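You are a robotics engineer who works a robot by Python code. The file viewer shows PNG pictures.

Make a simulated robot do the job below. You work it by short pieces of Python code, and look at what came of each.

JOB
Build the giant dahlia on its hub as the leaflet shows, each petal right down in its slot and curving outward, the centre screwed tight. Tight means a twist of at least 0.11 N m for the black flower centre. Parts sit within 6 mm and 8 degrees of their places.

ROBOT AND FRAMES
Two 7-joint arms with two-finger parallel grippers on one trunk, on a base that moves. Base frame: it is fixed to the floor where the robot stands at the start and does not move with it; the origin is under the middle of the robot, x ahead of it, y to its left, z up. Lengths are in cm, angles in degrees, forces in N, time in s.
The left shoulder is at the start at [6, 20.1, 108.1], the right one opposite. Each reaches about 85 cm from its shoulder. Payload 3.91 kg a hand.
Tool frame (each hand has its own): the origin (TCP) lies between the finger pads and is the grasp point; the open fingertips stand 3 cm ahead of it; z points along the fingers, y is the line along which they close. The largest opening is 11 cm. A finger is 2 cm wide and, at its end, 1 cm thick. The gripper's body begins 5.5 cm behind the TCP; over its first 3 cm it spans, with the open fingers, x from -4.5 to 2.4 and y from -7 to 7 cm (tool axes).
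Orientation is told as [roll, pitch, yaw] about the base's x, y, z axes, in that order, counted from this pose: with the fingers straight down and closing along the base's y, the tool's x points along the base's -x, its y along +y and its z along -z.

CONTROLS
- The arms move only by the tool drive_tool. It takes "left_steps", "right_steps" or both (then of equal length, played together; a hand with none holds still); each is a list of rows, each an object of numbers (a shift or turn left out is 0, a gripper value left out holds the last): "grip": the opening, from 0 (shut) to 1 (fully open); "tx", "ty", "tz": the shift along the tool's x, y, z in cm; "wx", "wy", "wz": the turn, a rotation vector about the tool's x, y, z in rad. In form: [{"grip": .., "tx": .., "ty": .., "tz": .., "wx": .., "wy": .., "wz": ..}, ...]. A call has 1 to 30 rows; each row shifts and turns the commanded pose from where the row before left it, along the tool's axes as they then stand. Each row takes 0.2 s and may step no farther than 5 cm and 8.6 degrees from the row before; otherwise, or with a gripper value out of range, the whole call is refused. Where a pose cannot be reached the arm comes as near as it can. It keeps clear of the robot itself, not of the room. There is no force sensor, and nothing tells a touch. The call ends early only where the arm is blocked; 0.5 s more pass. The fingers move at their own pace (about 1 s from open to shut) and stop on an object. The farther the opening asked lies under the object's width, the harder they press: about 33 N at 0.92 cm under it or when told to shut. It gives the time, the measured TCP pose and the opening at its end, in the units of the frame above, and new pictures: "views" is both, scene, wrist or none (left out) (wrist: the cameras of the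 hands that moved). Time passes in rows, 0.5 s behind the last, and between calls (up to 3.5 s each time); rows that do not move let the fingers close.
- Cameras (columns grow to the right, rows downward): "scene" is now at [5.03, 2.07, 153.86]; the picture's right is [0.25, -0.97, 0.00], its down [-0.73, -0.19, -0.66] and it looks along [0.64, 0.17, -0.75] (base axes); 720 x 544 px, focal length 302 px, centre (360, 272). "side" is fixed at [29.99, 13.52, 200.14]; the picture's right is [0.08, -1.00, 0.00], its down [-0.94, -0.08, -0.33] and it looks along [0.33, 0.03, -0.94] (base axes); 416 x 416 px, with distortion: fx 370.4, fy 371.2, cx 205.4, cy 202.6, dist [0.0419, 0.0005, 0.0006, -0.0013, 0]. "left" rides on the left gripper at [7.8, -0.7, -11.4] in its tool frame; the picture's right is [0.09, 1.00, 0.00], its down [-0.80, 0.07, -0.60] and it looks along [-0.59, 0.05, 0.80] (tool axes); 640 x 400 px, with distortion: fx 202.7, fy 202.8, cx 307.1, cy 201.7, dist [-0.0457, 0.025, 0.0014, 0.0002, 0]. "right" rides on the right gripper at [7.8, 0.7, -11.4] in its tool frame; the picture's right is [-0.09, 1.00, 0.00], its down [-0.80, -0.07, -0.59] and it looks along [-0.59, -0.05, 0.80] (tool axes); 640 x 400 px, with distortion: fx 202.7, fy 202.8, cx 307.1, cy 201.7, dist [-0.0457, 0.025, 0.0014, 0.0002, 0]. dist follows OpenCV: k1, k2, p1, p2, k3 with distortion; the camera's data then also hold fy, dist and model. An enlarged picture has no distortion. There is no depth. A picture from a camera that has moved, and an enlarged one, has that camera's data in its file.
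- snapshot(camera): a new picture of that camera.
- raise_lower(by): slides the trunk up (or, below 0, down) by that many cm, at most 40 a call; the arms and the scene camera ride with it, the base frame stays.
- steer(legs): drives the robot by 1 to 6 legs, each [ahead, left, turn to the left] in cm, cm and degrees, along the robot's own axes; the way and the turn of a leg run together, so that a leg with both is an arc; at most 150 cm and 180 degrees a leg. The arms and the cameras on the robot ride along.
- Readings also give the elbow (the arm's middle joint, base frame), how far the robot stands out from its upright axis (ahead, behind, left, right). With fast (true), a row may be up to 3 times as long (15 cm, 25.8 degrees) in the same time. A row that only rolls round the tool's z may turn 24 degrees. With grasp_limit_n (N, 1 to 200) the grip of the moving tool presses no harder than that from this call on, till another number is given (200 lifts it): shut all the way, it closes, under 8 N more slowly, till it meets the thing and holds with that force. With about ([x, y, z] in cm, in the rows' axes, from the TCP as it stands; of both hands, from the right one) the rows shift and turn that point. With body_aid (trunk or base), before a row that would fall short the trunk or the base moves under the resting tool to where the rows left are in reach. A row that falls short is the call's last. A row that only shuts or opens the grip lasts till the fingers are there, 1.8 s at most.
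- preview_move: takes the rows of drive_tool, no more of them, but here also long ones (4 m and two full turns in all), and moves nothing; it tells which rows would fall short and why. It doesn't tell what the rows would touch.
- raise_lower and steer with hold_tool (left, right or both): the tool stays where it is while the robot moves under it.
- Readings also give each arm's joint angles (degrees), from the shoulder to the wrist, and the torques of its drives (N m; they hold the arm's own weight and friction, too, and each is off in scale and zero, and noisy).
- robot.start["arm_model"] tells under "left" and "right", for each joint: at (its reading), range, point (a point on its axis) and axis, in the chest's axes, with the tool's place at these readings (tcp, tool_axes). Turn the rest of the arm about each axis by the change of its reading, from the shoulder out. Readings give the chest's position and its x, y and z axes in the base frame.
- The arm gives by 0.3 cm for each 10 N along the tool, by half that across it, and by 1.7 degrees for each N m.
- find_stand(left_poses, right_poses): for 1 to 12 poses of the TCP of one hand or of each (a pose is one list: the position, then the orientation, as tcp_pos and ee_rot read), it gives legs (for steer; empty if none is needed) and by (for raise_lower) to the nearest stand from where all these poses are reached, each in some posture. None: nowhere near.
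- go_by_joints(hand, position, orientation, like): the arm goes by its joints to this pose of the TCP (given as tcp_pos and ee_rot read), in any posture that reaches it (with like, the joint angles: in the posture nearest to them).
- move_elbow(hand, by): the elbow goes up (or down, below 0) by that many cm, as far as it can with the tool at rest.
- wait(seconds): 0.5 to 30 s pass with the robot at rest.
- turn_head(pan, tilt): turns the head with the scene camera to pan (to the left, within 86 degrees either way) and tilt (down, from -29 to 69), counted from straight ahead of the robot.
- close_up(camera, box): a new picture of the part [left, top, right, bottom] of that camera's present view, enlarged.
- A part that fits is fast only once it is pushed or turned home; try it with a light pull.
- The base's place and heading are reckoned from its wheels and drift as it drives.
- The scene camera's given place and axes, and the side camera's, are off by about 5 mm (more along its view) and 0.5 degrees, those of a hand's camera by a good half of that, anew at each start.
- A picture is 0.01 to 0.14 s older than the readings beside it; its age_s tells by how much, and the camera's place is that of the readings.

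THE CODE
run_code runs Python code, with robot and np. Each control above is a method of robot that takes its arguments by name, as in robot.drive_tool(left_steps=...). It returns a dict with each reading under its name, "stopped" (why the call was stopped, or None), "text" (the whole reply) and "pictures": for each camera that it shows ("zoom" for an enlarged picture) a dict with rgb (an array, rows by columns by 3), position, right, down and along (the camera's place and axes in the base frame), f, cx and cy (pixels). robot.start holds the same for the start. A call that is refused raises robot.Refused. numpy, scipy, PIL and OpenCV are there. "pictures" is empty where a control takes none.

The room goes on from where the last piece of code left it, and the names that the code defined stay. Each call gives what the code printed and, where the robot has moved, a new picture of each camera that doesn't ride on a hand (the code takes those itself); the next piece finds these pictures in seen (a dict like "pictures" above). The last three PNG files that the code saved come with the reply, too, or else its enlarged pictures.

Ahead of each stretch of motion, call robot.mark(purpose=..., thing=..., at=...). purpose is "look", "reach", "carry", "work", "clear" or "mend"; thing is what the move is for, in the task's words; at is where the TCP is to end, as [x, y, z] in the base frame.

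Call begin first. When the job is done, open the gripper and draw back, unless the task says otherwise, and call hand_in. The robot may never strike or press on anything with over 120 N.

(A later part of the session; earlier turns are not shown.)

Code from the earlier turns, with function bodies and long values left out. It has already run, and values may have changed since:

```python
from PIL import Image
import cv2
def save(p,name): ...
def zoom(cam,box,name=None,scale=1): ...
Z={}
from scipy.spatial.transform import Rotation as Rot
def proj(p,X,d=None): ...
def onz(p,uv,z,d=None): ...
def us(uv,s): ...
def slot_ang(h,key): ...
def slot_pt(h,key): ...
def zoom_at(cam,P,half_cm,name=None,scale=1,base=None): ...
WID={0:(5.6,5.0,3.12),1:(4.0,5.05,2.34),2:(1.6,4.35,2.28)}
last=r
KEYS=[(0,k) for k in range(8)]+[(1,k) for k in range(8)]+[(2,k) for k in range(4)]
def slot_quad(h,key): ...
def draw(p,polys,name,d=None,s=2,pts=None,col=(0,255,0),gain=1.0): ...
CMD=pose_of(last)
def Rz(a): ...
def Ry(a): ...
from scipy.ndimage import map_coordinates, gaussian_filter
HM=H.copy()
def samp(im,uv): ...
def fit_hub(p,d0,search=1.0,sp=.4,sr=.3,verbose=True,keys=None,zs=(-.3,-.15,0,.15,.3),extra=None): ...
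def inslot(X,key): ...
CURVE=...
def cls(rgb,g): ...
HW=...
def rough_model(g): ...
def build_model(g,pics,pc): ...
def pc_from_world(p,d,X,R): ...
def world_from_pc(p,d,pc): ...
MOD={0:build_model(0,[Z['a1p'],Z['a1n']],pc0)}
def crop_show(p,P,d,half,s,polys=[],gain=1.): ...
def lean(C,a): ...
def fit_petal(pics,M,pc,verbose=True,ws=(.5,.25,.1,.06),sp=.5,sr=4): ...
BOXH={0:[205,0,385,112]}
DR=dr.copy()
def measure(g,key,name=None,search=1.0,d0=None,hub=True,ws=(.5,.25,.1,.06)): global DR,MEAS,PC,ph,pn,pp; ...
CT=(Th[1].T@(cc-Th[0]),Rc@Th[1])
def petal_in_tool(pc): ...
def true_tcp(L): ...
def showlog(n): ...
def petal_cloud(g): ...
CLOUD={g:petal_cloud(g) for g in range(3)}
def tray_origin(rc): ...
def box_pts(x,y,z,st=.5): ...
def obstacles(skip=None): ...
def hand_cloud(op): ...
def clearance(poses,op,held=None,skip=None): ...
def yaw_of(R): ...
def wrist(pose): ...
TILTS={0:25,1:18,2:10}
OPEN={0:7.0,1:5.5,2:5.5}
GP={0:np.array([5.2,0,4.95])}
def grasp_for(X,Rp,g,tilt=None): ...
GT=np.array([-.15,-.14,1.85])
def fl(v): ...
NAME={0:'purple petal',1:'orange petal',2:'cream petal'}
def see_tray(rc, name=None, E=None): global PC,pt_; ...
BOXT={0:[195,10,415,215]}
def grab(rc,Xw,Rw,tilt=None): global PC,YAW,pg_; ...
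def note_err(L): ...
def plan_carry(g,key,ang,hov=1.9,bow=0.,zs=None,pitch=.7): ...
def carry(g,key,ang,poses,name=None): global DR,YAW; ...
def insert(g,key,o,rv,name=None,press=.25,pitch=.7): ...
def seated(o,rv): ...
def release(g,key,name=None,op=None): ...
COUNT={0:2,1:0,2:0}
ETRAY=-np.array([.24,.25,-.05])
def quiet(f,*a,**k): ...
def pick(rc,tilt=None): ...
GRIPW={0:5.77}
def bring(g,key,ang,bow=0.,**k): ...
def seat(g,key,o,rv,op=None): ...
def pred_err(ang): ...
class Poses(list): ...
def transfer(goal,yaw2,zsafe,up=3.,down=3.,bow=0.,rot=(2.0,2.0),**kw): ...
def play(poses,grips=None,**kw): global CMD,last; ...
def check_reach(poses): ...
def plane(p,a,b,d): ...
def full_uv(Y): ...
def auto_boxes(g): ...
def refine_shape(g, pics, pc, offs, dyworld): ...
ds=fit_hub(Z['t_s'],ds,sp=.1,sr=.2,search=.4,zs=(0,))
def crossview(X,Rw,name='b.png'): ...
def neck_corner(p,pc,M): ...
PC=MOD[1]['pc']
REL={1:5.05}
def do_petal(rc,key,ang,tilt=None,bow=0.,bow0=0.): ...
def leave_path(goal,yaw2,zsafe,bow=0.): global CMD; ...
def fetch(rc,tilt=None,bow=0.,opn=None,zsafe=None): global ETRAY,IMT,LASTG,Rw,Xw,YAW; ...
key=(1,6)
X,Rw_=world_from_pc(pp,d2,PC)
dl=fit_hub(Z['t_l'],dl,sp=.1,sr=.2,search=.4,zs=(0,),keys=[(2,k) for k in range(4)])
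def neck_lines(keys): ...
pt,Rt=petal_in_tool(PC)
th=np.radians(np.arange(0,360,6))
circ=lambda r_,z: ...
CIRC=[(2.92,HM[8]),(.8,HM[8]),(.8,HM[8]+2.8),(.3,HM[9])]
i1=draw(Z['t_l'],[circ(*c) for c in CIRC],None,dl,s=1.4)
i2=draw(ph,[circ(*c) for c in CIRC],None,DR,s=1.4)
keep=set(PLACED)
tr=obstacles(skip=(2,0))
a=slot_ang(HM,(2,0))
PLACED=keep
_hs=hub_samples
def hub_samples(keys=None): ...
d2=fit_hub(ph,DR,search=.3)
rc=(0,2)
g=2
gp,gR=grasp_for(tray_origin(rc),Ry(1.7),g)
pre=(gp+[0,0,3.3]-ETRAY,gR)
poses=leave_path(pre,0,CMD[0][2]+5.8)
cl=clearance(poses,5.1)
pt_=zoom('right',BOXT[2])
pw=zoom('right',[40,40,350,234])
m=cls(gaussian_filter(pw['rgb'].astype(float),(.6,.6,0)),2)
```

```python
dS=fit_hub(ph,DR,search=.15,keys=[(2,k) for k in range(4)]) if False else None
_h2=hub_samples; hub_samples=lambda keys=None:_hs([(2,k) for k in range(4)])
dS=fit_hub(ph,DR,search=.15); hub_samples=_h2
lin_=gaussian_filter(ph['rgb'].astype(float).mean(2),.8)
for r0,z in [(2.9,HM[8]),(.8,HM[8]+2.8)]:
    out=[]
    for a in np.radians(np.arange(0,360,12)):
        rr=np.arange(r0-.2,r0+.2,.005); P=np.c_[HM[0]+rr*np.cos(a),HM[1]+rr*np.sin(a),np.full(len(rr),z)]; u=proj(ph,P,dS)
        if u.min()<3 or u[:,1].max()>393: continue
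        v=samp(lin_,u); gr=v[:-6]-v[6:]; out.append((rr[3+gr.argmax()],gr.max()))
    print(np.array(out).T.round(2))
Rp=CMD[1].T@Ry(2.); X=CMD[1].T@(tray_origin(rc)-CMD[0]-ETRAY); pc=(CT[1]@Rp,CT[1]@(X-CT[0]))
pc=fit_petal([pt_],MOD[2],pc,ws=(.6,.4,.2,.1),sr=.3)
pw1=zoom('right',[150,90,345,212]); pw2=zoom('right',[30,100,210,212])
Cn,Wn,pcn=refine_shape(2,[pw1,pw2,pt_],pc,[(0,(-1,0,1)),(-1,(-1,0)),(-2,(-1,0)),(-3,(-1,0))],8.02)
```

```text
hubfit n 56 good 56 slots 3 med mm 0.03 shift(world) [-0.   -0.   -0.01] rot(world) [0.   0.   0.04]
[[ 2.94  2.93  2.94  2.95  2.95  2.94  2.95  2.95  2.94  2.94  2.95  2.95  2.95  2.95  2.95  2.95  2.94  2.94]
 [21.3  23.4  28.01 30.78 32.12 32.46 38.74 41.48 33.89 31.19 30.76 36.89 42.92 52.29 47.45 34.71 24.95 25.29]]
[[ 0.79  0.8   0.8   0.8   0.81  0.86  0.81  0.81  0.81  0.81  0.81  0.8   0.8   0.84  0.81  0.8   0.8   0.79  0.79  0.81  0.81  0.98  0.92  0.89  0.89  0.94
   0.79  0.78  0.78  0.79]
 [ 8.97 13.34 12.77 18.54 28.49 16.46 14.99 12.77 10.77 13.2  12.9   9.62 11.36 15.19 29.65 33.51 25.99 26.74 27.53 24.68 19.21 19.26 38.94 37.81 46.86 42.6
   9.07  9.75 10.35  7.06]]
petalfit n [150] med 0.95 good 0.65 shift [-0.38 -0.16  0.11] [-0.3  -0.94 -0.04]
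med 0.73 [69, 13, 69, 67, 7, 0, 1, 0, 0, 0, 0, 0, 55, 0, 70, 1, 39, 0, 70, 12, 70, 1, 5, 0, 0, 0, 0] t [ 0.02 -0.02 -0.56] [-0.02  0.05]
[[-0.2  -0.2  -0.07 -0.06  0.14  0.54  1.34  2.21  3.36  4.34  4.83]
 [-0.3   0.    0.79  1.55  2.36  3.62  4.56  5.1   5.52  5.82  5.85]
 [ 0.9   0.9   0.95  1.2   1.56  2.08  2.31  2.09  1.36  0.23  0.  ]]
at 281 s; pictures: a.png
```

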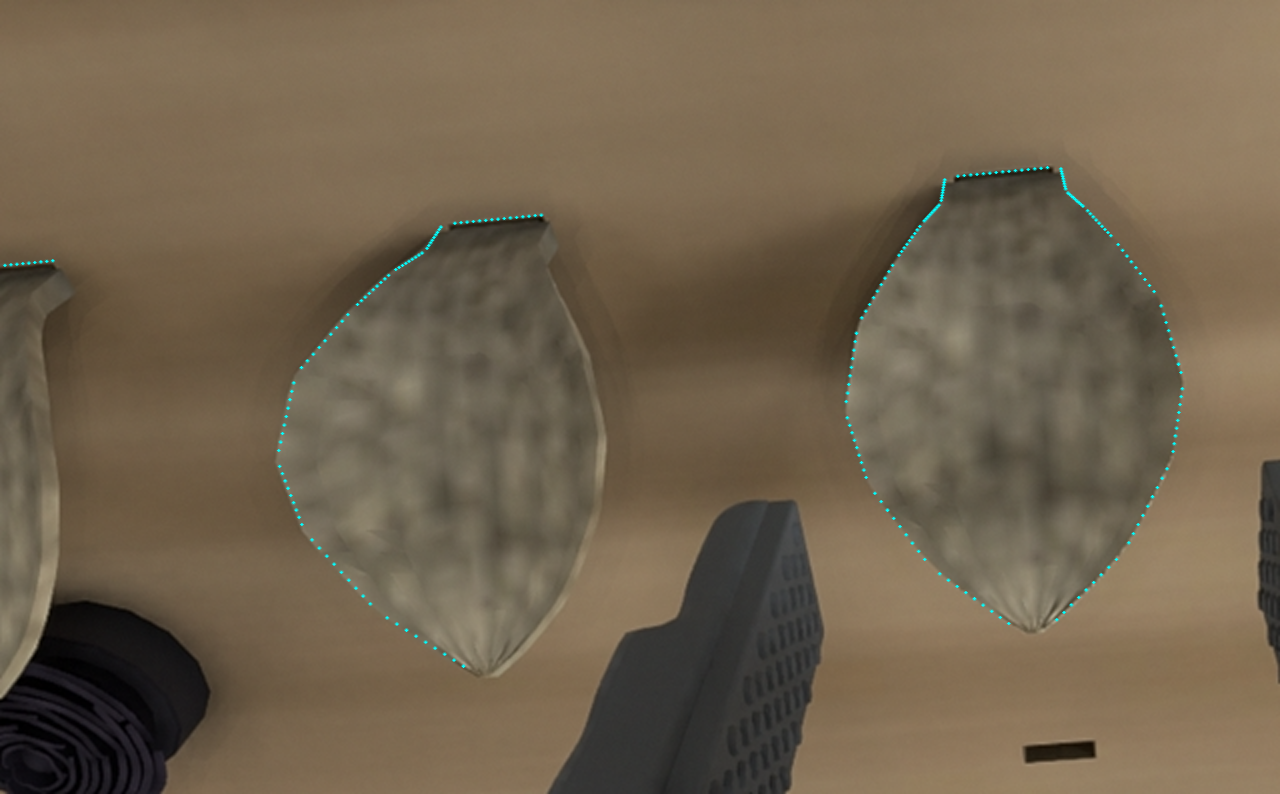

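```python
def hub_samples(keys=None):
    keys=keys or [k for k in KEYS if k not in PLACED]
    P,N,Tg,K=_hs(keys) if keys else (np.zeros((0,3)),)*3+(np.zeros(0,int),)
    for j,(r_,z,n) in enumerate([(2.945,HM[8],90),(.803,HM[8]+2.8,30)]):
        a=np.linspace(0,2*np.pi,n,endpoint=False); u=np.c_[np.cos(a),np.sin(a),0*a]
        P=np.vstack([P,u*r_+[HM[0],HM[1],z]]); N=np.vstack([N,-u]); Tg=np.vstack([Tg,np.c_[-u[:,1],u[:,0],0*a]]); K=np.r_[K,np.full(n,30+j)]
    return P,N,Tg,K
d2=fit_hub(ph,dS,search=.3)
def edge_find(p,u,n,w,g):
    im=gaussian_filter(p['rgb'].astype(float),(.6,.6,0)); Hh,W=im.shape[:2]; ft=im
    if g==2:
        l=im.mean(2,keepdims=True); ft=(im-l*np.array([1.1,1.04,.86]))*2.5+(l*.25)
    ss=np.arange(-w,w+.01,.25); pr=u[:,None]+n[:,None]*ss[None,:,None]
    S=lambda q,A=im:np.stack([samp(A[...,k],q) for k in range(3)],-1)
    cin=S(pr-n[:,None]*2.5); cout=S(pr+n[:,None]*2.5)
    gr=np.linalg.norm(S(pr+n[:,None]*.8,ft)-S(pr-n[:,None]*.8,ft),axis=-1)*(cls(cin,g)&~cls(cout,g))
    j=gr.argmax(1); i=np.arange(len(u)); jj=np.clip(j,1,len(ss)-2)
    a,b,c=gr[i,jj-1],gr[i,jj],gr[i,jj+1]; off=np.clip(.5*(a-c)/np.where(np.abs(a-2*b+c)>1e-6,a-2*b+c,-1),-.5,.5)*.25
    e=u+n*(ss[j]+off)[:,None]
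    ok=(gr.max(1)>(4 if g==2 else 5))&(j>0)&(j<len(ss)-1)&(a>0)&(c>0)&(e[:,0]>4)&(e[:,0]<W-5)&(e[:,1]>4)&(e[:,1]<Hh-5)
    return e,ok
sh=np.array([.09,.12]); C=Cn.copy(); C[2:]-=sh; C[2,0]=-.2; CURVE[2]=C; HW[2]=list(Wn); CLOUD[2]=petal_cloud(2); MOD[2]=rough_model(2)
pcn=(pcn[0],pcn[1]+pcn[0]@[sh[0],0,sh[1]])
GP[2]=np.array([1.72,0,4.68]); WID[2]=(1.72,4.68,2.25); GRIPW[2]=4.45
X,Rp=petal_in_tool(pcn); Xw=CMD[0]+CMD[1]@X; Rw=CMD[1]@Rp; print(Xw-tray_origin(rc),ETRAY,np.degrees(Rot.from_matrix(Rw).as_rotvec()))
pick(rc); print(quiet.out.splitlines()[-2])
key=(2,3); ang=slot_ang(HM,key)-360
poses,cl=plan_carry(2,key,ang,hov=2.2); assert cl[4:-4].min()>.7; check_reach(poses)
robot.mark(purpose='carry',thing='cream petal 1',at=fl(poses[-1][0]-[0,0,2.2]))
o,rv=carry(2,key,ang,poses,'a.png')
X,Rw=MEAS
Z['t_s']=zoom_at('scene',X,9); Z['t_l']=zoom_at('left',X,6)
ds=fit_hub(Z['t_s'],ds,sp=.1,sr=.2,search=.4,zs=(0,)); dl=fit_hub(Z['t_l'],dl,sp=.1,sr=.2,search=.4,zs=(0,))
neckside=np.array([[-.2,-.9,0],[.2,-.9,0],[.2,-.95,.7],[-.2,-.95,.7]]); crossview(X,Rw)
```

```text
hubfit n 139 good 137 slots 5 med mm 0.05 shift(world) [ 0.02 -0.02 -0.  ] rot(world) [0.08 0.06 0.03]
[ 0.05 -0.08 -0.5 ] [-0.26 -0.12  0.17] [-0.32  1.06  0.01]
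opening 4.47 grip point in tool [-0.35 -0.15  1.71] pitch [ 0.02  2.1  -0.07]
petalfit n [152] med 0.98 good 0.68 shift [ 0.17 -0.    0.18] [ 0.34  1.04 -0.07]
clear [ 2.6  2.6  3.1  5.1  7.1 11.1 15.5 15.3 10.9  7.   4.8  3.7  3.   3.4  1.6  1.5  1.1]
t 288.2 rows [17] pos [58.97 44.15 94.4 ] rot [-0.2, -4.5, -79.1] err [-0.15 -0.09  0.27] [0.1  0.25 0.06] open 4.47 q [-17.4, 62.7, -2.7, 54.0, -20.4, 73.7, 148.1] tau [-6.66, -18.48, 2.15, -5.34, -0.11, -0.06, 0.08]
hubfit n 156 good 153 slots 6 med mm 0.07 shift(world) [ 0.13 -0.01  0.22] rot(world) [-0.    0.15  0.15]
petalfit n [148, 94] med 0.69 good 0.81 shift [0.   0.   0.02] [-0.07 -0.37 -0.04]
petal in slot: origin [0.05 0.1  2.43] tab end [0.04 0.1  1.23] rot [-0.22  0.35  0.11]
true-cmd (array([0.29, 0.66, 0.2 ]), array([ 0.23,  0.24, -0.06]))
hubfit n 137 good 130 slots 5 med mm 0.08 shift(world) [-0.   -0.05 -0.01] rot(world) [ 0.07  0.03 -0.06]
hubfit n 165 good 160 slots 6 med mm 0.08 shift(world) [ 0.1  -0.02 -0.08] rot(world) [ 0.07  0.01 -0.01]
at 288 s; pictures: scene, side, a.png, b.png
```

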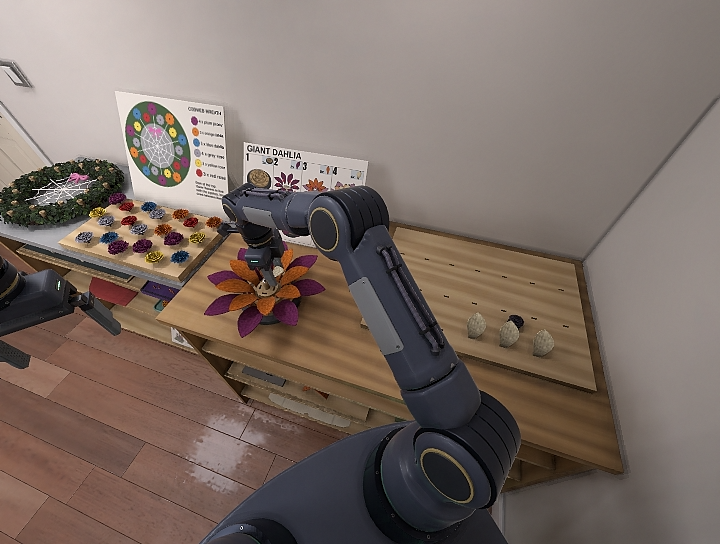

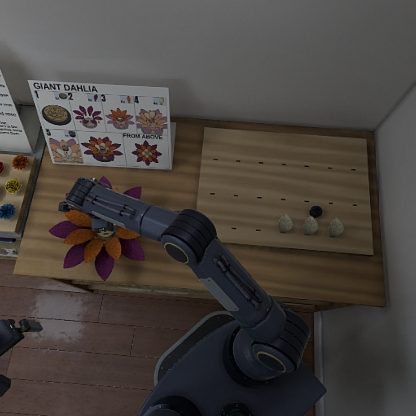

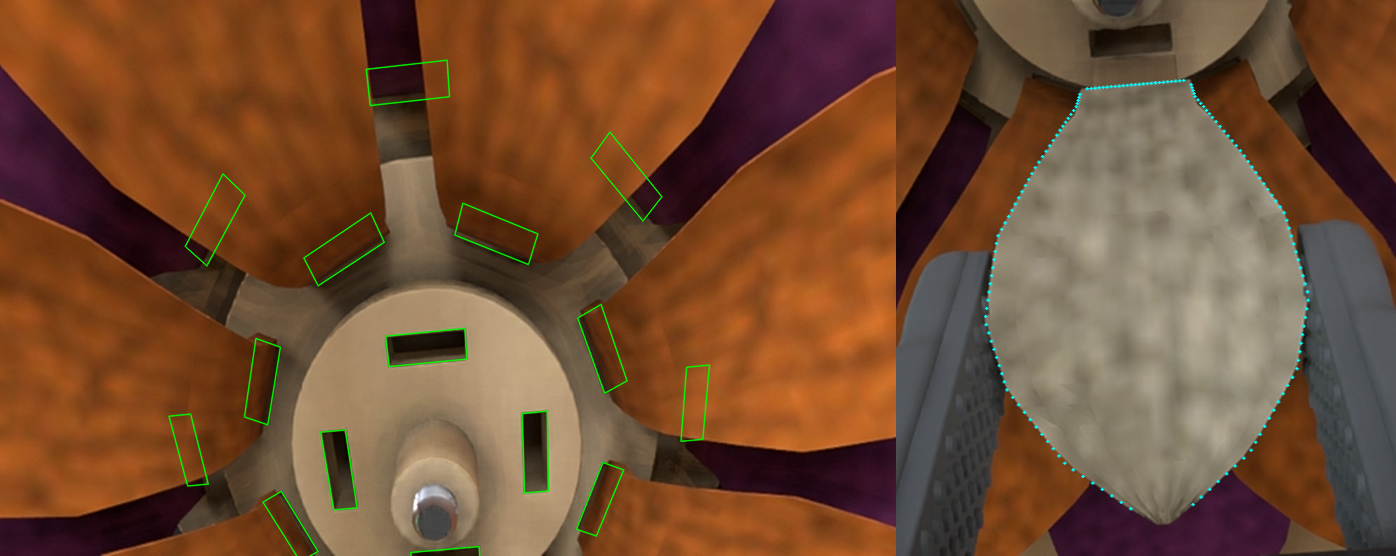

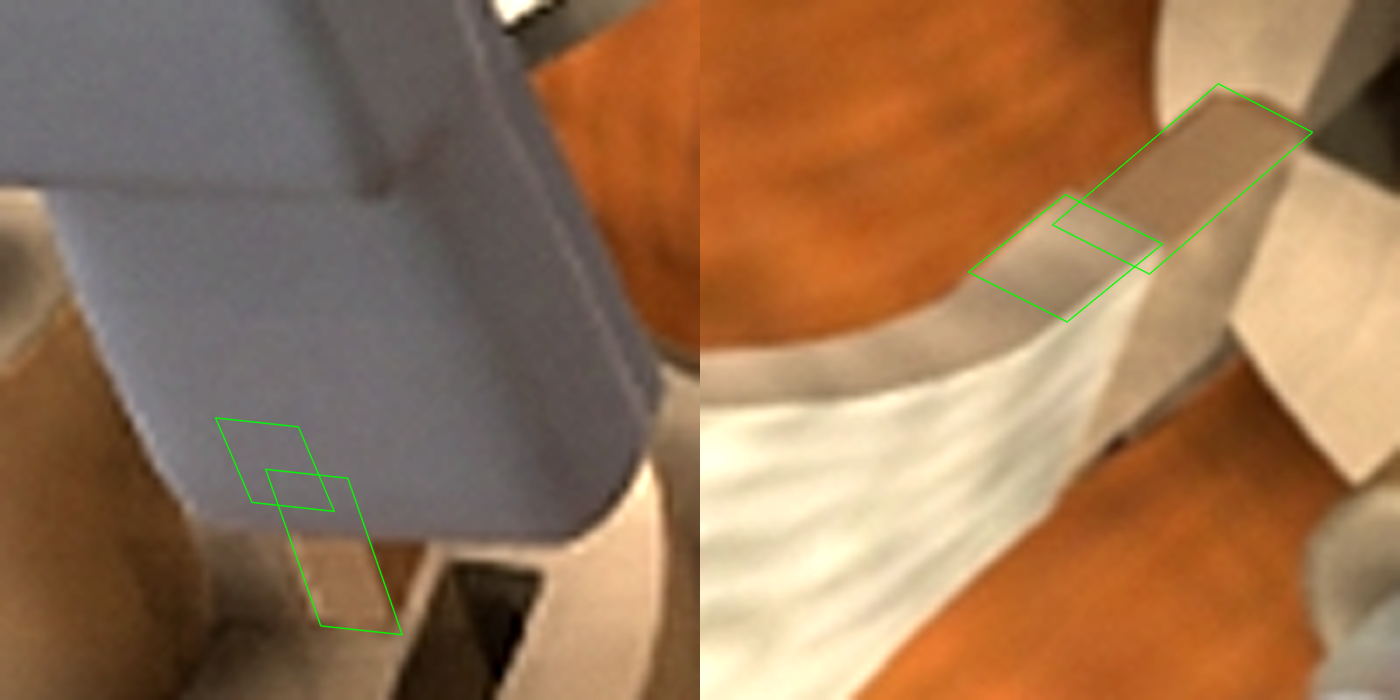

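```python
Rs=Rz(slot_ang(HM,key)); Xn=X+Rs@[-.015,0,-.02]
MOD[2]=build_model(2,[pp,pn],pc_from_world(pp,DR,Xn,Rw)); PC=MOD[2]['pc']; BOXH[2]=[215,45,391,155]
o,rv=measure(2,key,d0=DR,search=.2)
def seated(o,rv): return o[2]<.13 and np.abs(o[:2]).max()<.1 and np.abs(rv).max()<5.5
REL[2]=5.3
seat(2,key,o,rv,REL[2]); pt,Rt=petal_in_tool(PC); print(pt+Rt@GP[2],last['right_opening'])
```

```text
mid-line 0.004 yaw 0.14 roll 0.12 res 0.001 152 155
mid-line -0.001 yaw 0.08 roll 0.03 res 0.001 152 155
mid-line -0.0 yaw 0.04 roll 0.01 res 0.001 152 155
hubfit n 190 good 182 slots 6 med mm 0.07 shift(world) [ 0.02 -0.01 -0.  ] rot(world) [0.04 0.05 0.03]
petalfit n [149, 94] med 0.29 good 1.0 shift [-0.01 -0.    0.01] [ 0.01 -0.04  0.03]
petal in slot: origin [0.03 0.11 2.41] tab end [0.02 0.11 1.21] rot [-0.11  0.36  0.39]
hubfit n 169 good 163 slots 6 med mm 0.06 shift(world) [ 0.07 -0.04  0.04] rot(world) [-0.08  0.    0.07]
petal in slot: origin [ 0.   -0.02  0.03] tab end [-0.03 -0.02 -1.17] rot [ 0.37  1.37 -0.25]
released: petal in slot: origin [ 0.   -0.02  0.05] tab end [-0.06 -0.02 -1.15] rot [0.06 3.27 0.07]
[-0.5  -0.07  1.46] 5.26
at 291 s; pictures: scene, side, a.png
```

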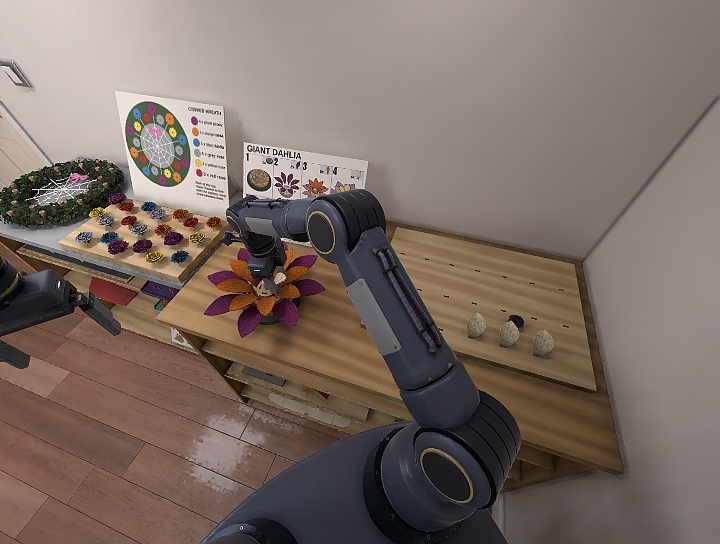

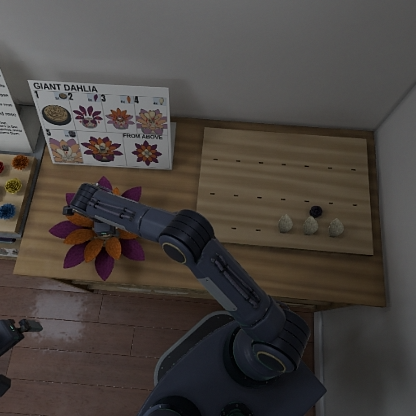

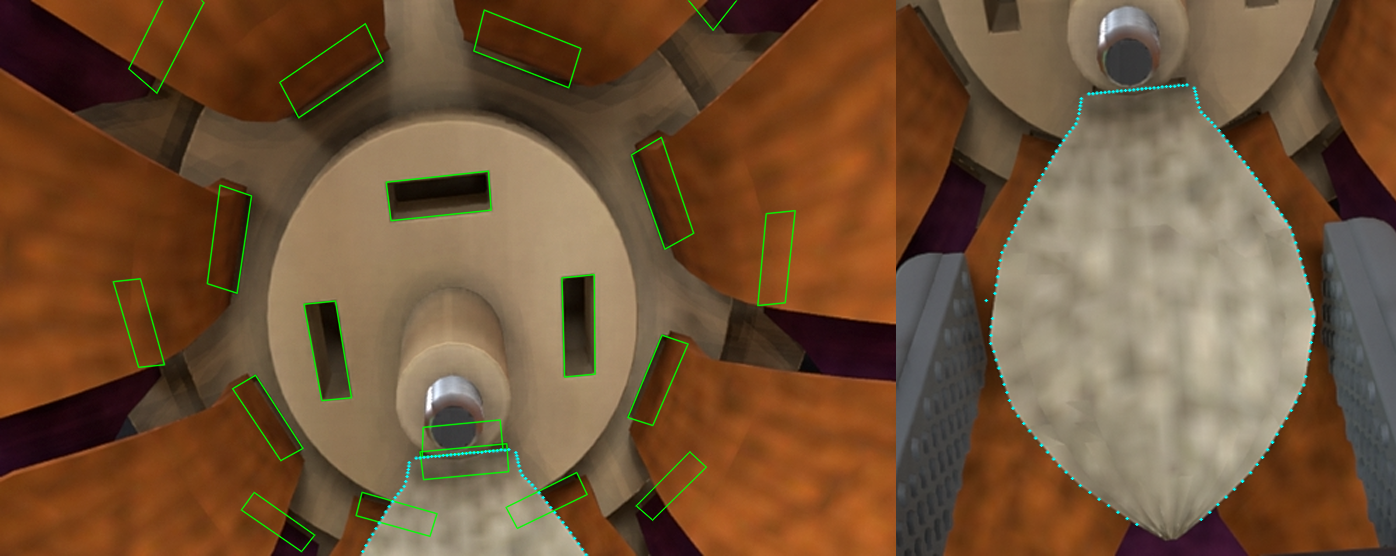

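```python
def bring(g,key,ang,bow=0.,**k):
    poses,cl=plan_carry(g,key,ang,bow=bow,hov=1.8,**k); assert cl[4:-4].min()>.6; check_reach(poses)
    robot.mark(purpose='carry',thing='%s %d'%(NAME[g],COUNT[g]+1),at=fl(poses[-1][0]-[0,0,1.8]))
    o,rv=quiet(carry,g,key,ang,poses,'a.png'); print(quiet.out)
    assert fit_hub.n>30 and fit_petal.med<.9 and np.abs(o[:2]).max()<.7
    return o,rv
def left_check(name='b.png'):
    global dl,ds
    X,Rw_=MEAS; Z['t_s']=zoom_at('scene',X,9); Z['t_l']=zoom_at('left',X,6)
    ds=quiet(fit_hub,Z['t_s'],ds,sp=.1,sr=.2,search=.3,zs=(0,)); dl=quiet(fit_hub,Z['t_l'],dl,sp=.1,sr=.2,search=.3,zs=(0,))
    pol=[np.array([[-.2,-.7,0],[-.2,.7,0],[-.2,.7,-1.2],[-.2,-.7,-1.2]])@Rw_.T+X]+[slot_quad(HM,(2,k)) for k in range(4)]
    _,j1=crop_show(Z['t_s'],X,ds,60,4,pol,gain=1.5); _,j2=crop_show(Z['t_l'],X,dl,60,4,pol,gain=1.5); save(np.hstack([j1,j2]),name)
key=(2,0); fetch((0,3)); pick((0,3)); o,rv=bring(2,key,slot_ang(HM,key)); left_check()
```

```text
reach clear 1.7 17
petalfit n [143] med 0.8 good 0.69 shift [-0.1  -0.04 -0.06] [-0.19  1.96  0.4 ]
tray petal (cmd frame) minus model [ 0.04  0.06 -0.2 ] rot [-0.18  3.66  0.4 ]
opening 4.48 grip point in tool [-0.06 -0.14  1.73] pitch [-1.01  1.37  0.48]
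clear [ 2.7  2.7  3.3  5.1  6.9 10.6 14.7 18.9 19.  15.1 11.1  7.2  4.7  4.4  2.7  1.7  1.8  1.3  1.2  1. ]
t 302.9 rows [20] pos [62.24 48.49 94.02] rot [1.2, -3.8, 10.3] err [-0.23 -0.19  0.32] [ 0.23  0.18 -0.14] open 4.48 q [-11.7, 69.3, 10.3, 41.5, -32.4, 74.3, 59.8] tau [-6.73, -19.46, 3.03, -4.99, -0.05, -0.18, 0.1]
hubfit n 139 good 127 slots 5 med mm 0.07 shift(world) [ 0.06 -0.03  0.19] rot(world) [ 0.02  0.02 -0.12]
petalfit n [103, 64] med 0.39 good 0.96 shift [-0.    0.    0.01] [-0.07 -0.75 -0.1 ]
petal in slot: origin [ 0.09 -0.05  1.99] tab end [ 0.09 -0.05  0.79] rot [-0.05 -0.03 -0.21]
true-cmd (array([-0.33,  0.18,  0.25]), array([ 0.04,  0.29, -0.18]))
at 303 s; pictures: scene, side, a.png, b.png
```

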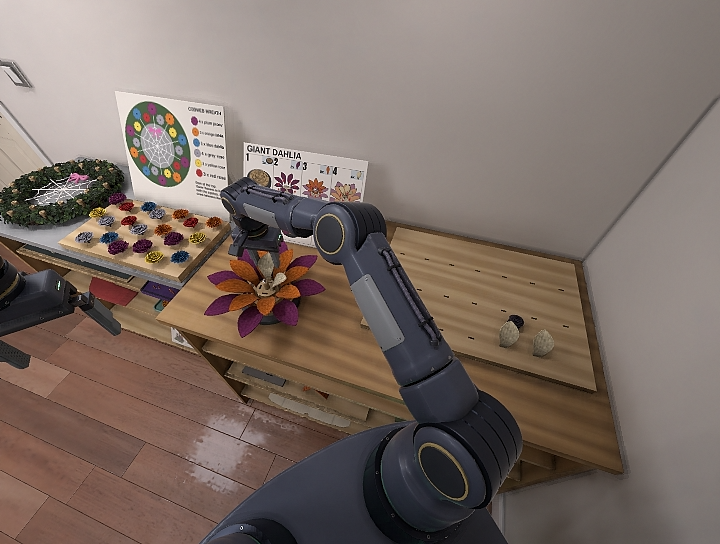

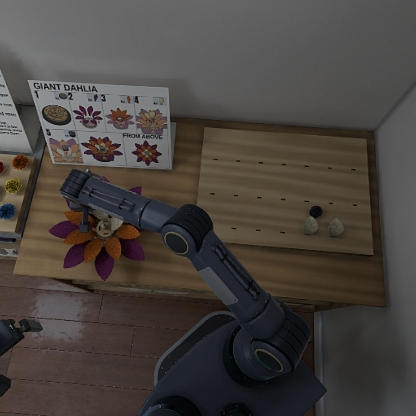

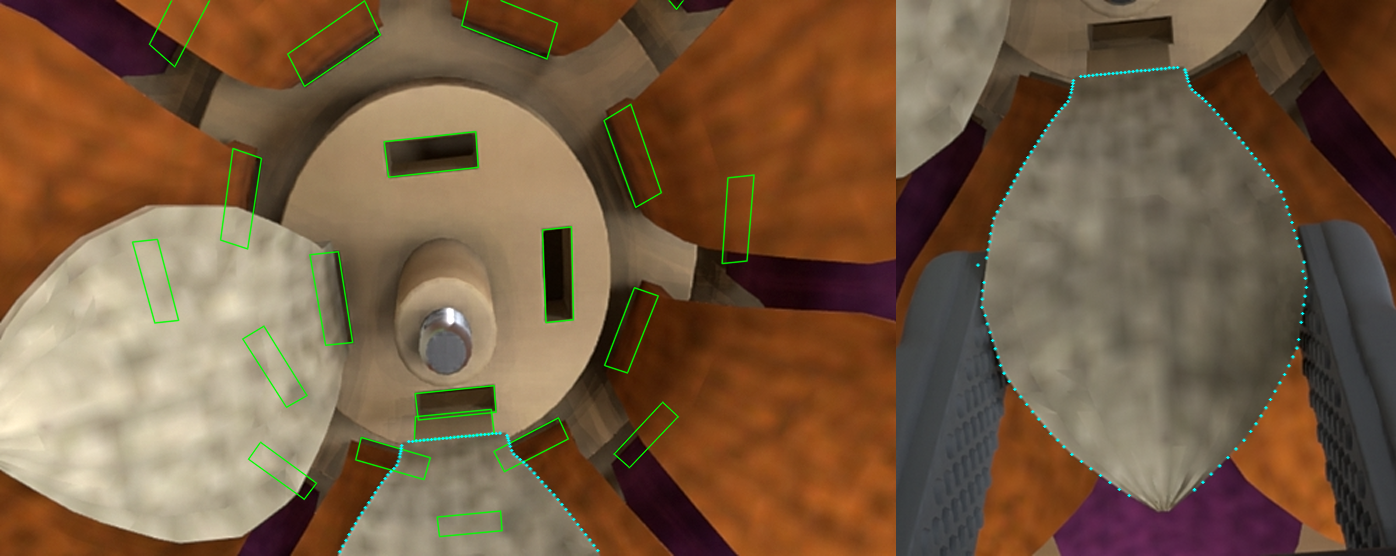

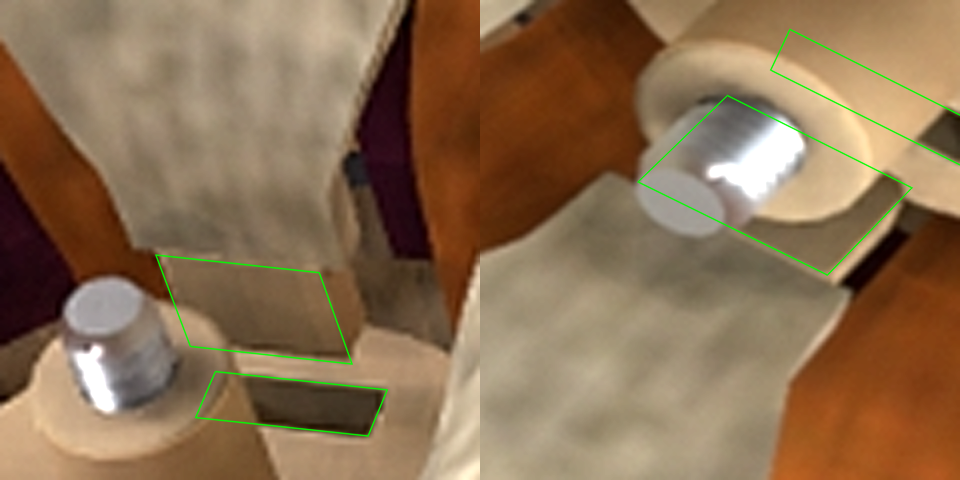

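```python
seat(2,key,o,rv,REL[2]); save(np.array(Image.open('a.png')),'c.png')
key=(2,1); fetch((0,4)); pick((0,4)); o,rv=bring(2,key,slot_ang(HM,key)); left_check()
```

```text
hubfit n 130 good 120 slots 5 med mm 0.06 shift(world) [-0.1  -0.24 -0.02] rot(world) [-0.07 -0.07 -0.02]
petal in slot: origin [-0.   -0.04  0.01] tab end [-0.04 -0.04 -1.19] rot [0.02 1.7  0.16]
released: petal in slot: origin [ 0.   -0.04  0.02] tab end [-0.06 -0.04 -1.18] rot [-0.02  3.1  -0.09]
reach clear 1.7 19
petalfit n [129] med 0.41 good 0.92 shift [ 0.12  0.07 -0.04] [-0.05  0.34  0.32]
tray petal (cmd frame) minus model [ 0.23  0.15 -0.23] rot [-0.04  2.04  0.32]
opening 4.47 grip point in tool [-0.08 -0.15  1.79] pitch [-0.21  1.77 -0.29]
clear [ 2.8  2.8  3.4  5.3  7.2 10.8 13.4 16.9 20.8 20.9 17.  13.5 10.1  6.5  4.6  2.9  1.7  1.5  2.4  1.1  1.3  1.1]
t 317.6 rows [22] pos [57.58 51.96 93.91] rot [-0.1, -4.3, 101.4] err [-0.2   0.01  0.29] [ 0.29 -0.05  0.09] open 4.47 q [-10.9, 73.3, 24.6, 39.0, -41.3, 76.9, -25.2] tau [-7.93, -20.0, 3.73, -4.84, 0.04, -0.07, 0.03]
hubfit n 90 good 80 slots 4 med mm 0.07 shift(world) [ 0.01 -0.17 -0.01] rot(world) [ 0.12 -0.17 -0.05]
petalfit n [74, 25] med 0.26 good 0.96 shift [-0.   -0.    0.01] [ 0.11 -0.11  0.19]
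petal in slot: origin [-0.14 -0.04  1.81] tab end [-0.15 -0.04  0.61] rot [-0.07  0.5   0.15]
true-cmd (array([ 0.02, -0.46,  0.19]), array([ 0.14,  0.03, -0.2 ]))
at 318 s; pictures: scene, side, c.png, a.png, b.png
```

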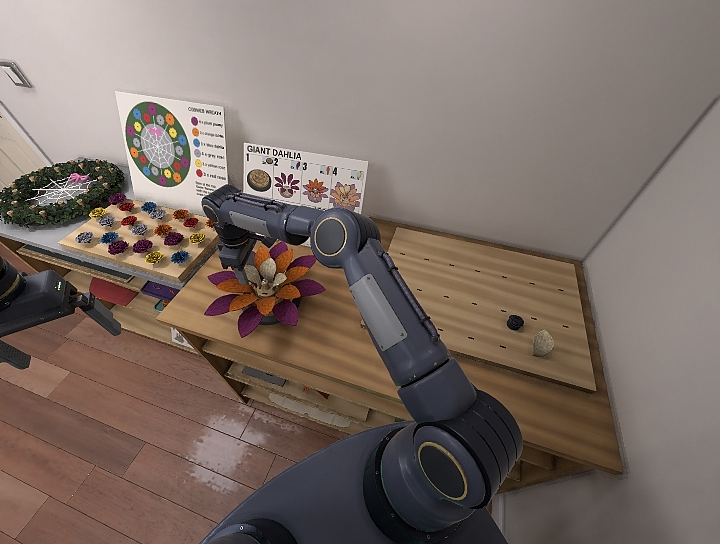

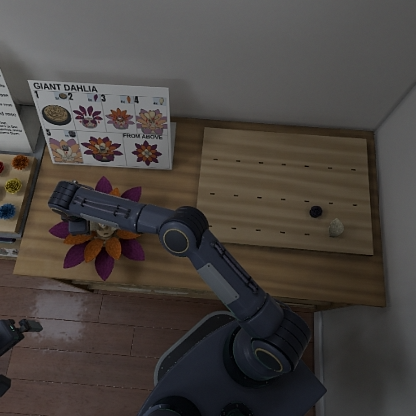

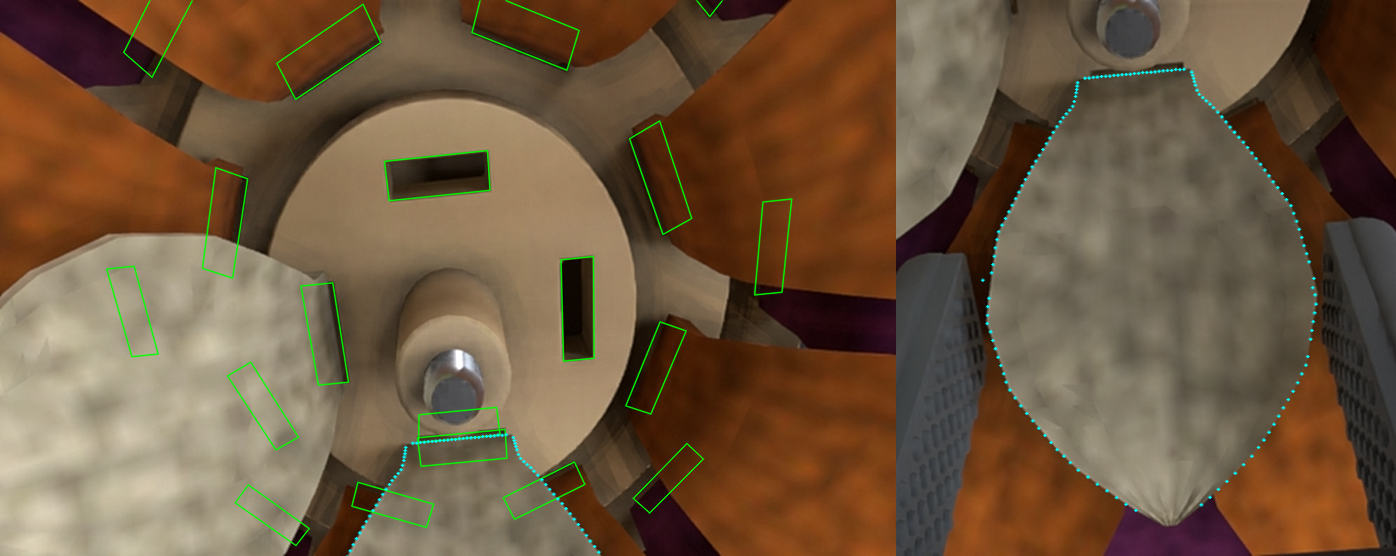

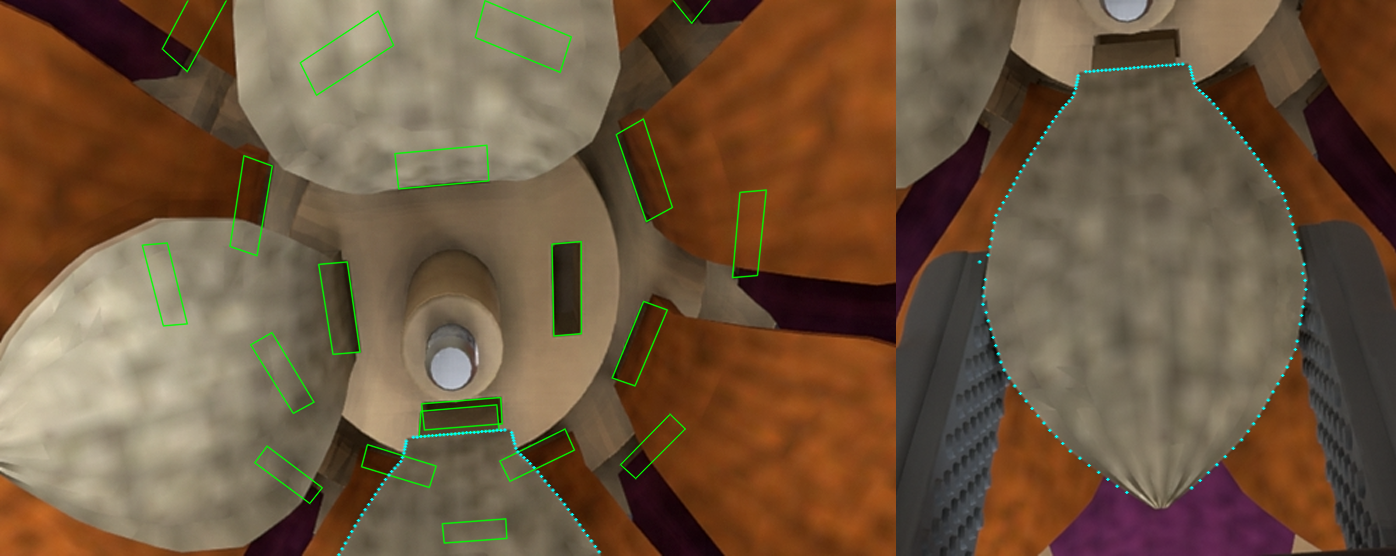

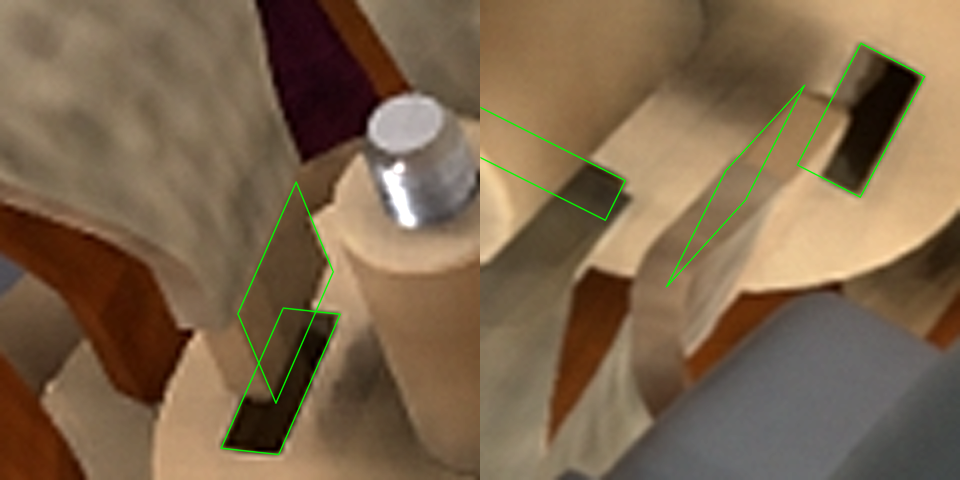

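```python
f=gaussian_filter(pp['rgb'].astype(float),(2,2,0))+1.5
for nm,(u,v) in dict(petal=(330,250),petal_neck=(315,65),tab=(315,38),tier=(380,25)).items(): print(nm,f[v,u],(f[v,u,1]/f[v,u,0]).round(3),(f[v,u,2]/f[v,u,1]).round(3))
_cls=cls
def cls(rgb,g):
    if g<2: return _cls(rgb,g)
    f=np.asarray(rgb,float)+1.5; r,gg,b=f[...,0],f[...,1],f[...,2]
    return (gg/r>.858)&(gg/r<1.08)&(b/gg<.93)&(b/gg>.6)&(gg>30)
o,rv=measure(2,key,d0=DR,search=.2)
assert fit_petal.n[0]>110
seat(2,key,o,rv,REL[2])
```

```text
petal [120.57 110.93  92.22] 0.92 0.831
petal_neck [98.79 86.71 67.75] 0.878 0.781
tab [72.76 57.07 38.62] 0.784 0.677
tier [155.34 128.15  97.76] 0.825 0.763
hubfit n 90 good 80 slots 4 med mm 0.07 shift(world) [-0.02 -0.01 -0.01] rot(world) [ 0.04 -0.06 -0.03]
petalfit n [131, 78] med 0.36 good 0.97 shift [ 0. -0. -0.] [-0.04  0.08  0.1 ]
petal in slot: origin [-0.14 -0.04  1.8 ] tab end [-0.15 -0.04  0.6 ] rot [-0.18  0.55  0.22]
hubfit n 94 good 85 slots 4 med mm 0.06 shift(world) [0.04 0.27 0.05] rot(world) [-0.03  0.03  0.04]
petal in slot: origin [ 0.02 -0.    1.42] tab end [0.01 0.01 0.22] rot [0.43 0.69 0.26]
hubfit n 86 good 80 slots 4 med mm 0.05 shift(world) [-0.01 -0.11 -0.04] rot(world) [-0.02  0.02  0.1 ]
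petal in slot: origin [ 0.    0.   -0.01] tab end [-0.03  0.   -1.2 ] rot [-0.05  1.5  -0.4 ]
released: petal in slot: origin [0.   0.01 0.  ] tab end [-0.06  0.01 -1.2 ] rot [ 0.08  3.11 -0.03]
at 321 s; pictures: scene, side, a.png
```

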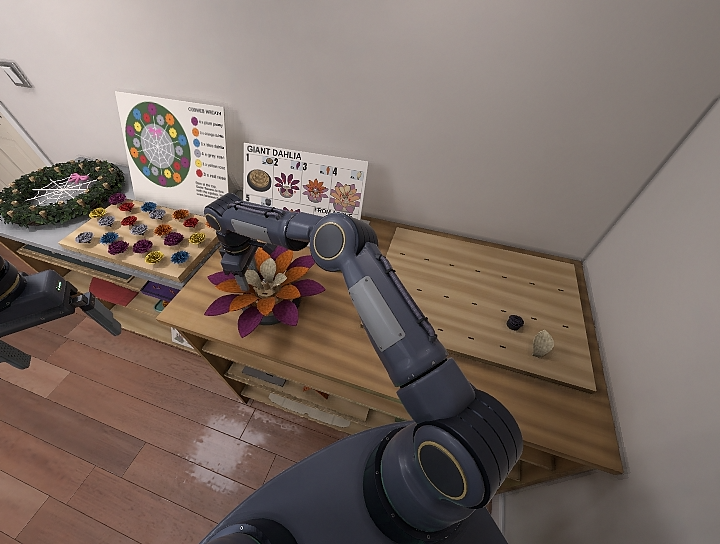

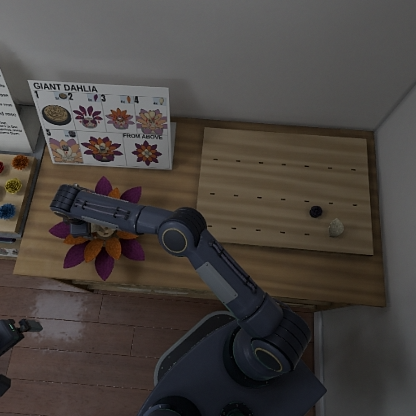

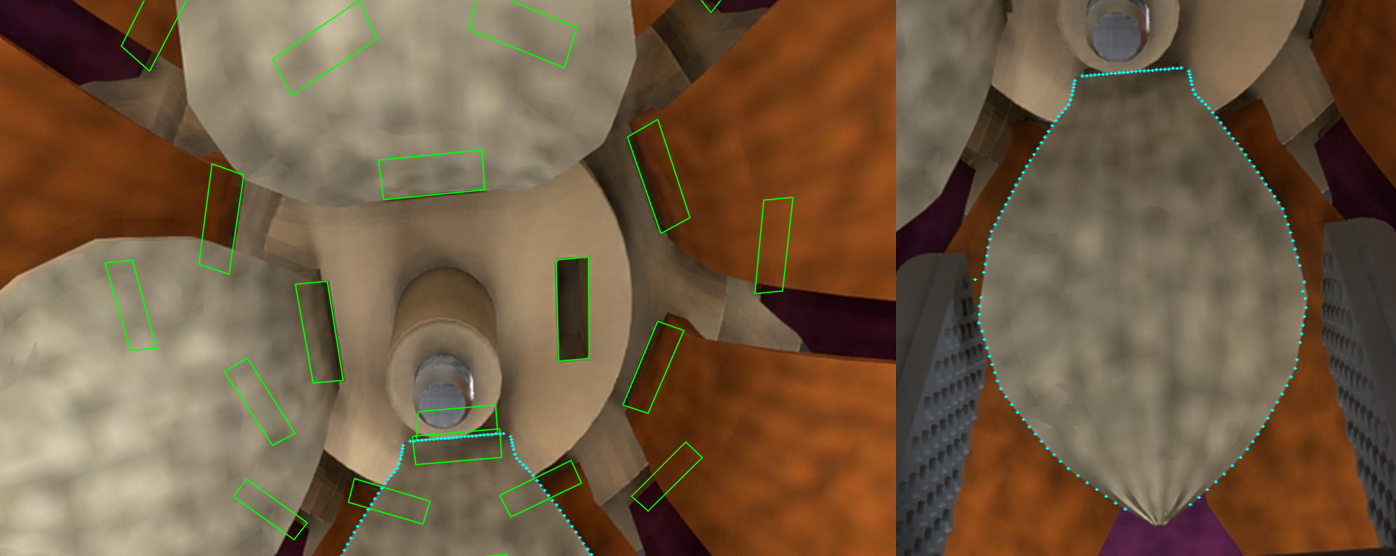

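```python
key=(2,2); fetch((0,5))
KN=np.array([70.5,-19.4,83.2]); Z['kn1']=zoom_at('right',KN,3.2,'c.png',1.5); KN1=(CMD,ETRAY.copy(),Xw-tray_origin((0,5)))
pick((0,5)); o,rv=bring(2,key,slot_ang(HM,key))
```

```text
reach clear 1.6 22
petalfit n [118] med 0.47 good 0.86 shift [-0.03 -0.02 -0.05] [0.26 0.4  0.77]
tray petal (cmd frame) minus model [ 0.14  0.11 -0.26] rot [0.27 2.1  0.77]
opening 4.46 grip point in tool [-0.21 -0.16  1.88] pitch [ 0.2   2.13 -0.05]
clear [ 3.3  3.7  5.   6.9  8.5  9.8 10.1 10.4 11.6 13.6 15.8 18.4 21.1 23.9 21.2 18.7 16.  13.4 10.9  8.4  6.3  5.   3.1  2.5  2.4  2.1  2.1  1.6  1.3  1. ]
t 336.4 rows [30] pos [54.42 47.43 93.97] rot [-0.1, -4.5, -168.5] err [-0.18  0.06  0.23] [ 0.16 -0.07 -0.09] open 4.46 q [-4.4, 69.0, 36.3, 53.1, -48.9, 80.7, -107.3] tau [-7.01, -18.92, 4.93, -3.64, -0.03, -0.05, 0.06]
hubfit n 62 good 53 slots 3 med mm 0.06 shift(world) [ 0.03  0.14 -0.06] rot(world) [-0.14  0.05  0.02]
petalfit n [124, 79] med 0.39 good 0.96 shift [-0.02  0.    0.02] [-0.02 -0.11  0.03]
petal in slot: origin [-0.04 -0.09  1.77] tab end [-0.05 -0.09  0.57] rot [0.11 0.52 0.04]
true-cmd (array([0.64, 0.09, 0.1 ]), array([ 0.16, -0.07, -0.21]))
at 336 s; pictures: scene, side, c.png, a.png
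```

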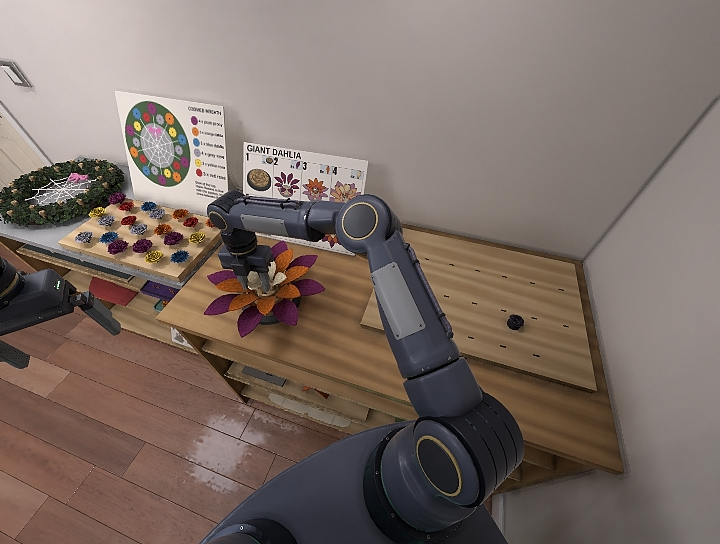

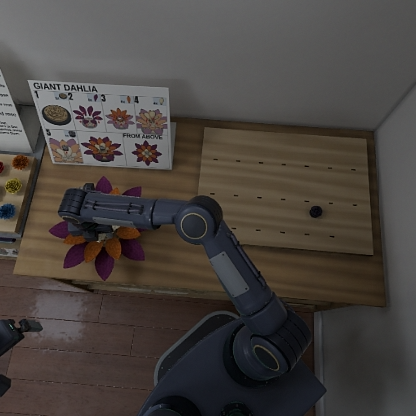

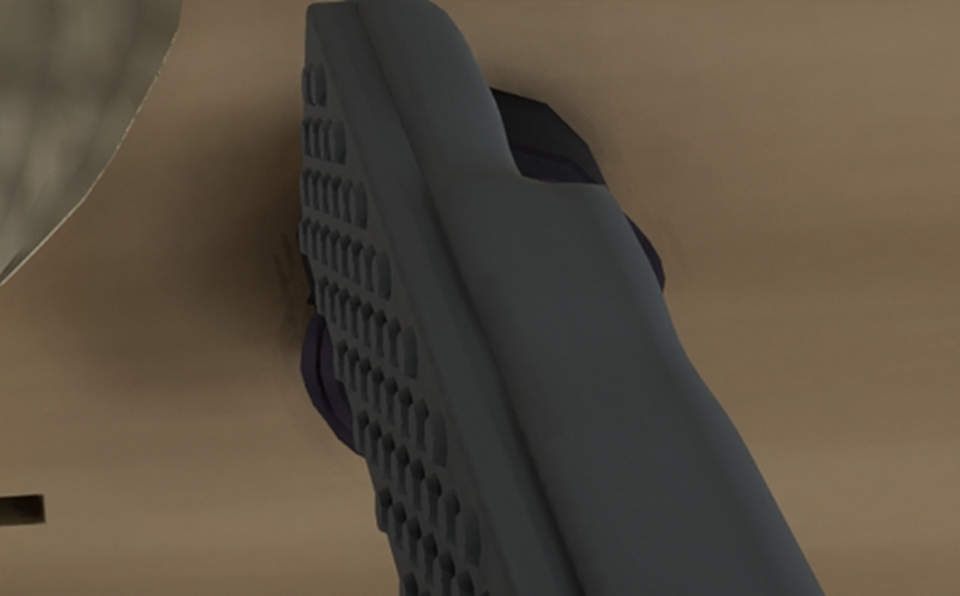

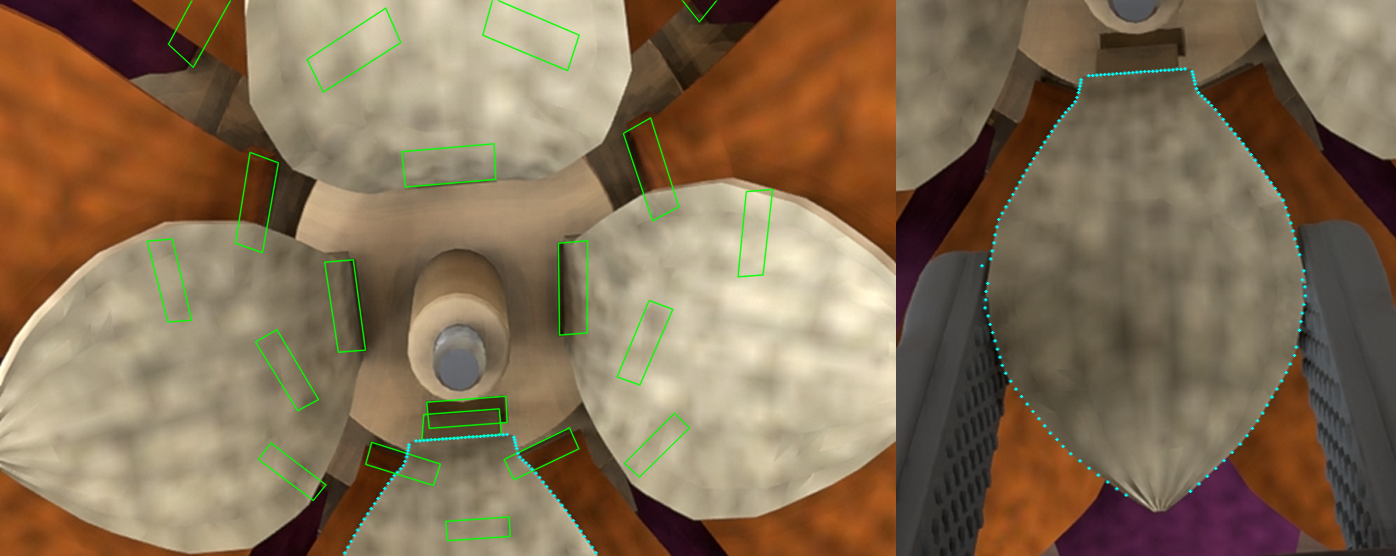

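```python
seat(2,key,o,rv,REL[2])
Z['kn_s']=zoom_at('scene',KN,3.2); Z['kn_d']=zoom_at('side',KN,3.2)
a=np.clip(255*(Z['kn_s']['rgb']/255.)**.55,0,255).astype(np.uint8); b=np.clip(255*(Z['kn_d']['rgb']/255.)**.55,0,255).astype(np.uint8)
save(np.hstack([a,cv2.resize(b,(544,544))]),'b.png')
c=zoom_at('side',np.array([88.,64,92]),2.5); save(np.clip(cv2.resize(zoom('side',[48,128,82,162])['rgb'],None,fx=1.5,fy=1.5)*2.,0,255).astype(np.uint8),'c.png')
```

```text
hubfit n 53 good 46 slots 3 med mm 0.05 shift(world) [-0.    0.07 -0.05] rot(world) [ 0.1  -0.05 -0.05]
petal in slot: origin [ 0.02  0.04 -0.01] tab end [-0.02  0.04 -1.21] rot [-0.02  1.6   0.19]
released: petal in slot: origin [ 0.01  0.04 -0.01] tab end [-0.06  0.04 -1.2 ] rot [0.03 3.16 0.06]
at 339 s; pictures: scene, side, a.png, b.png, c.png
```

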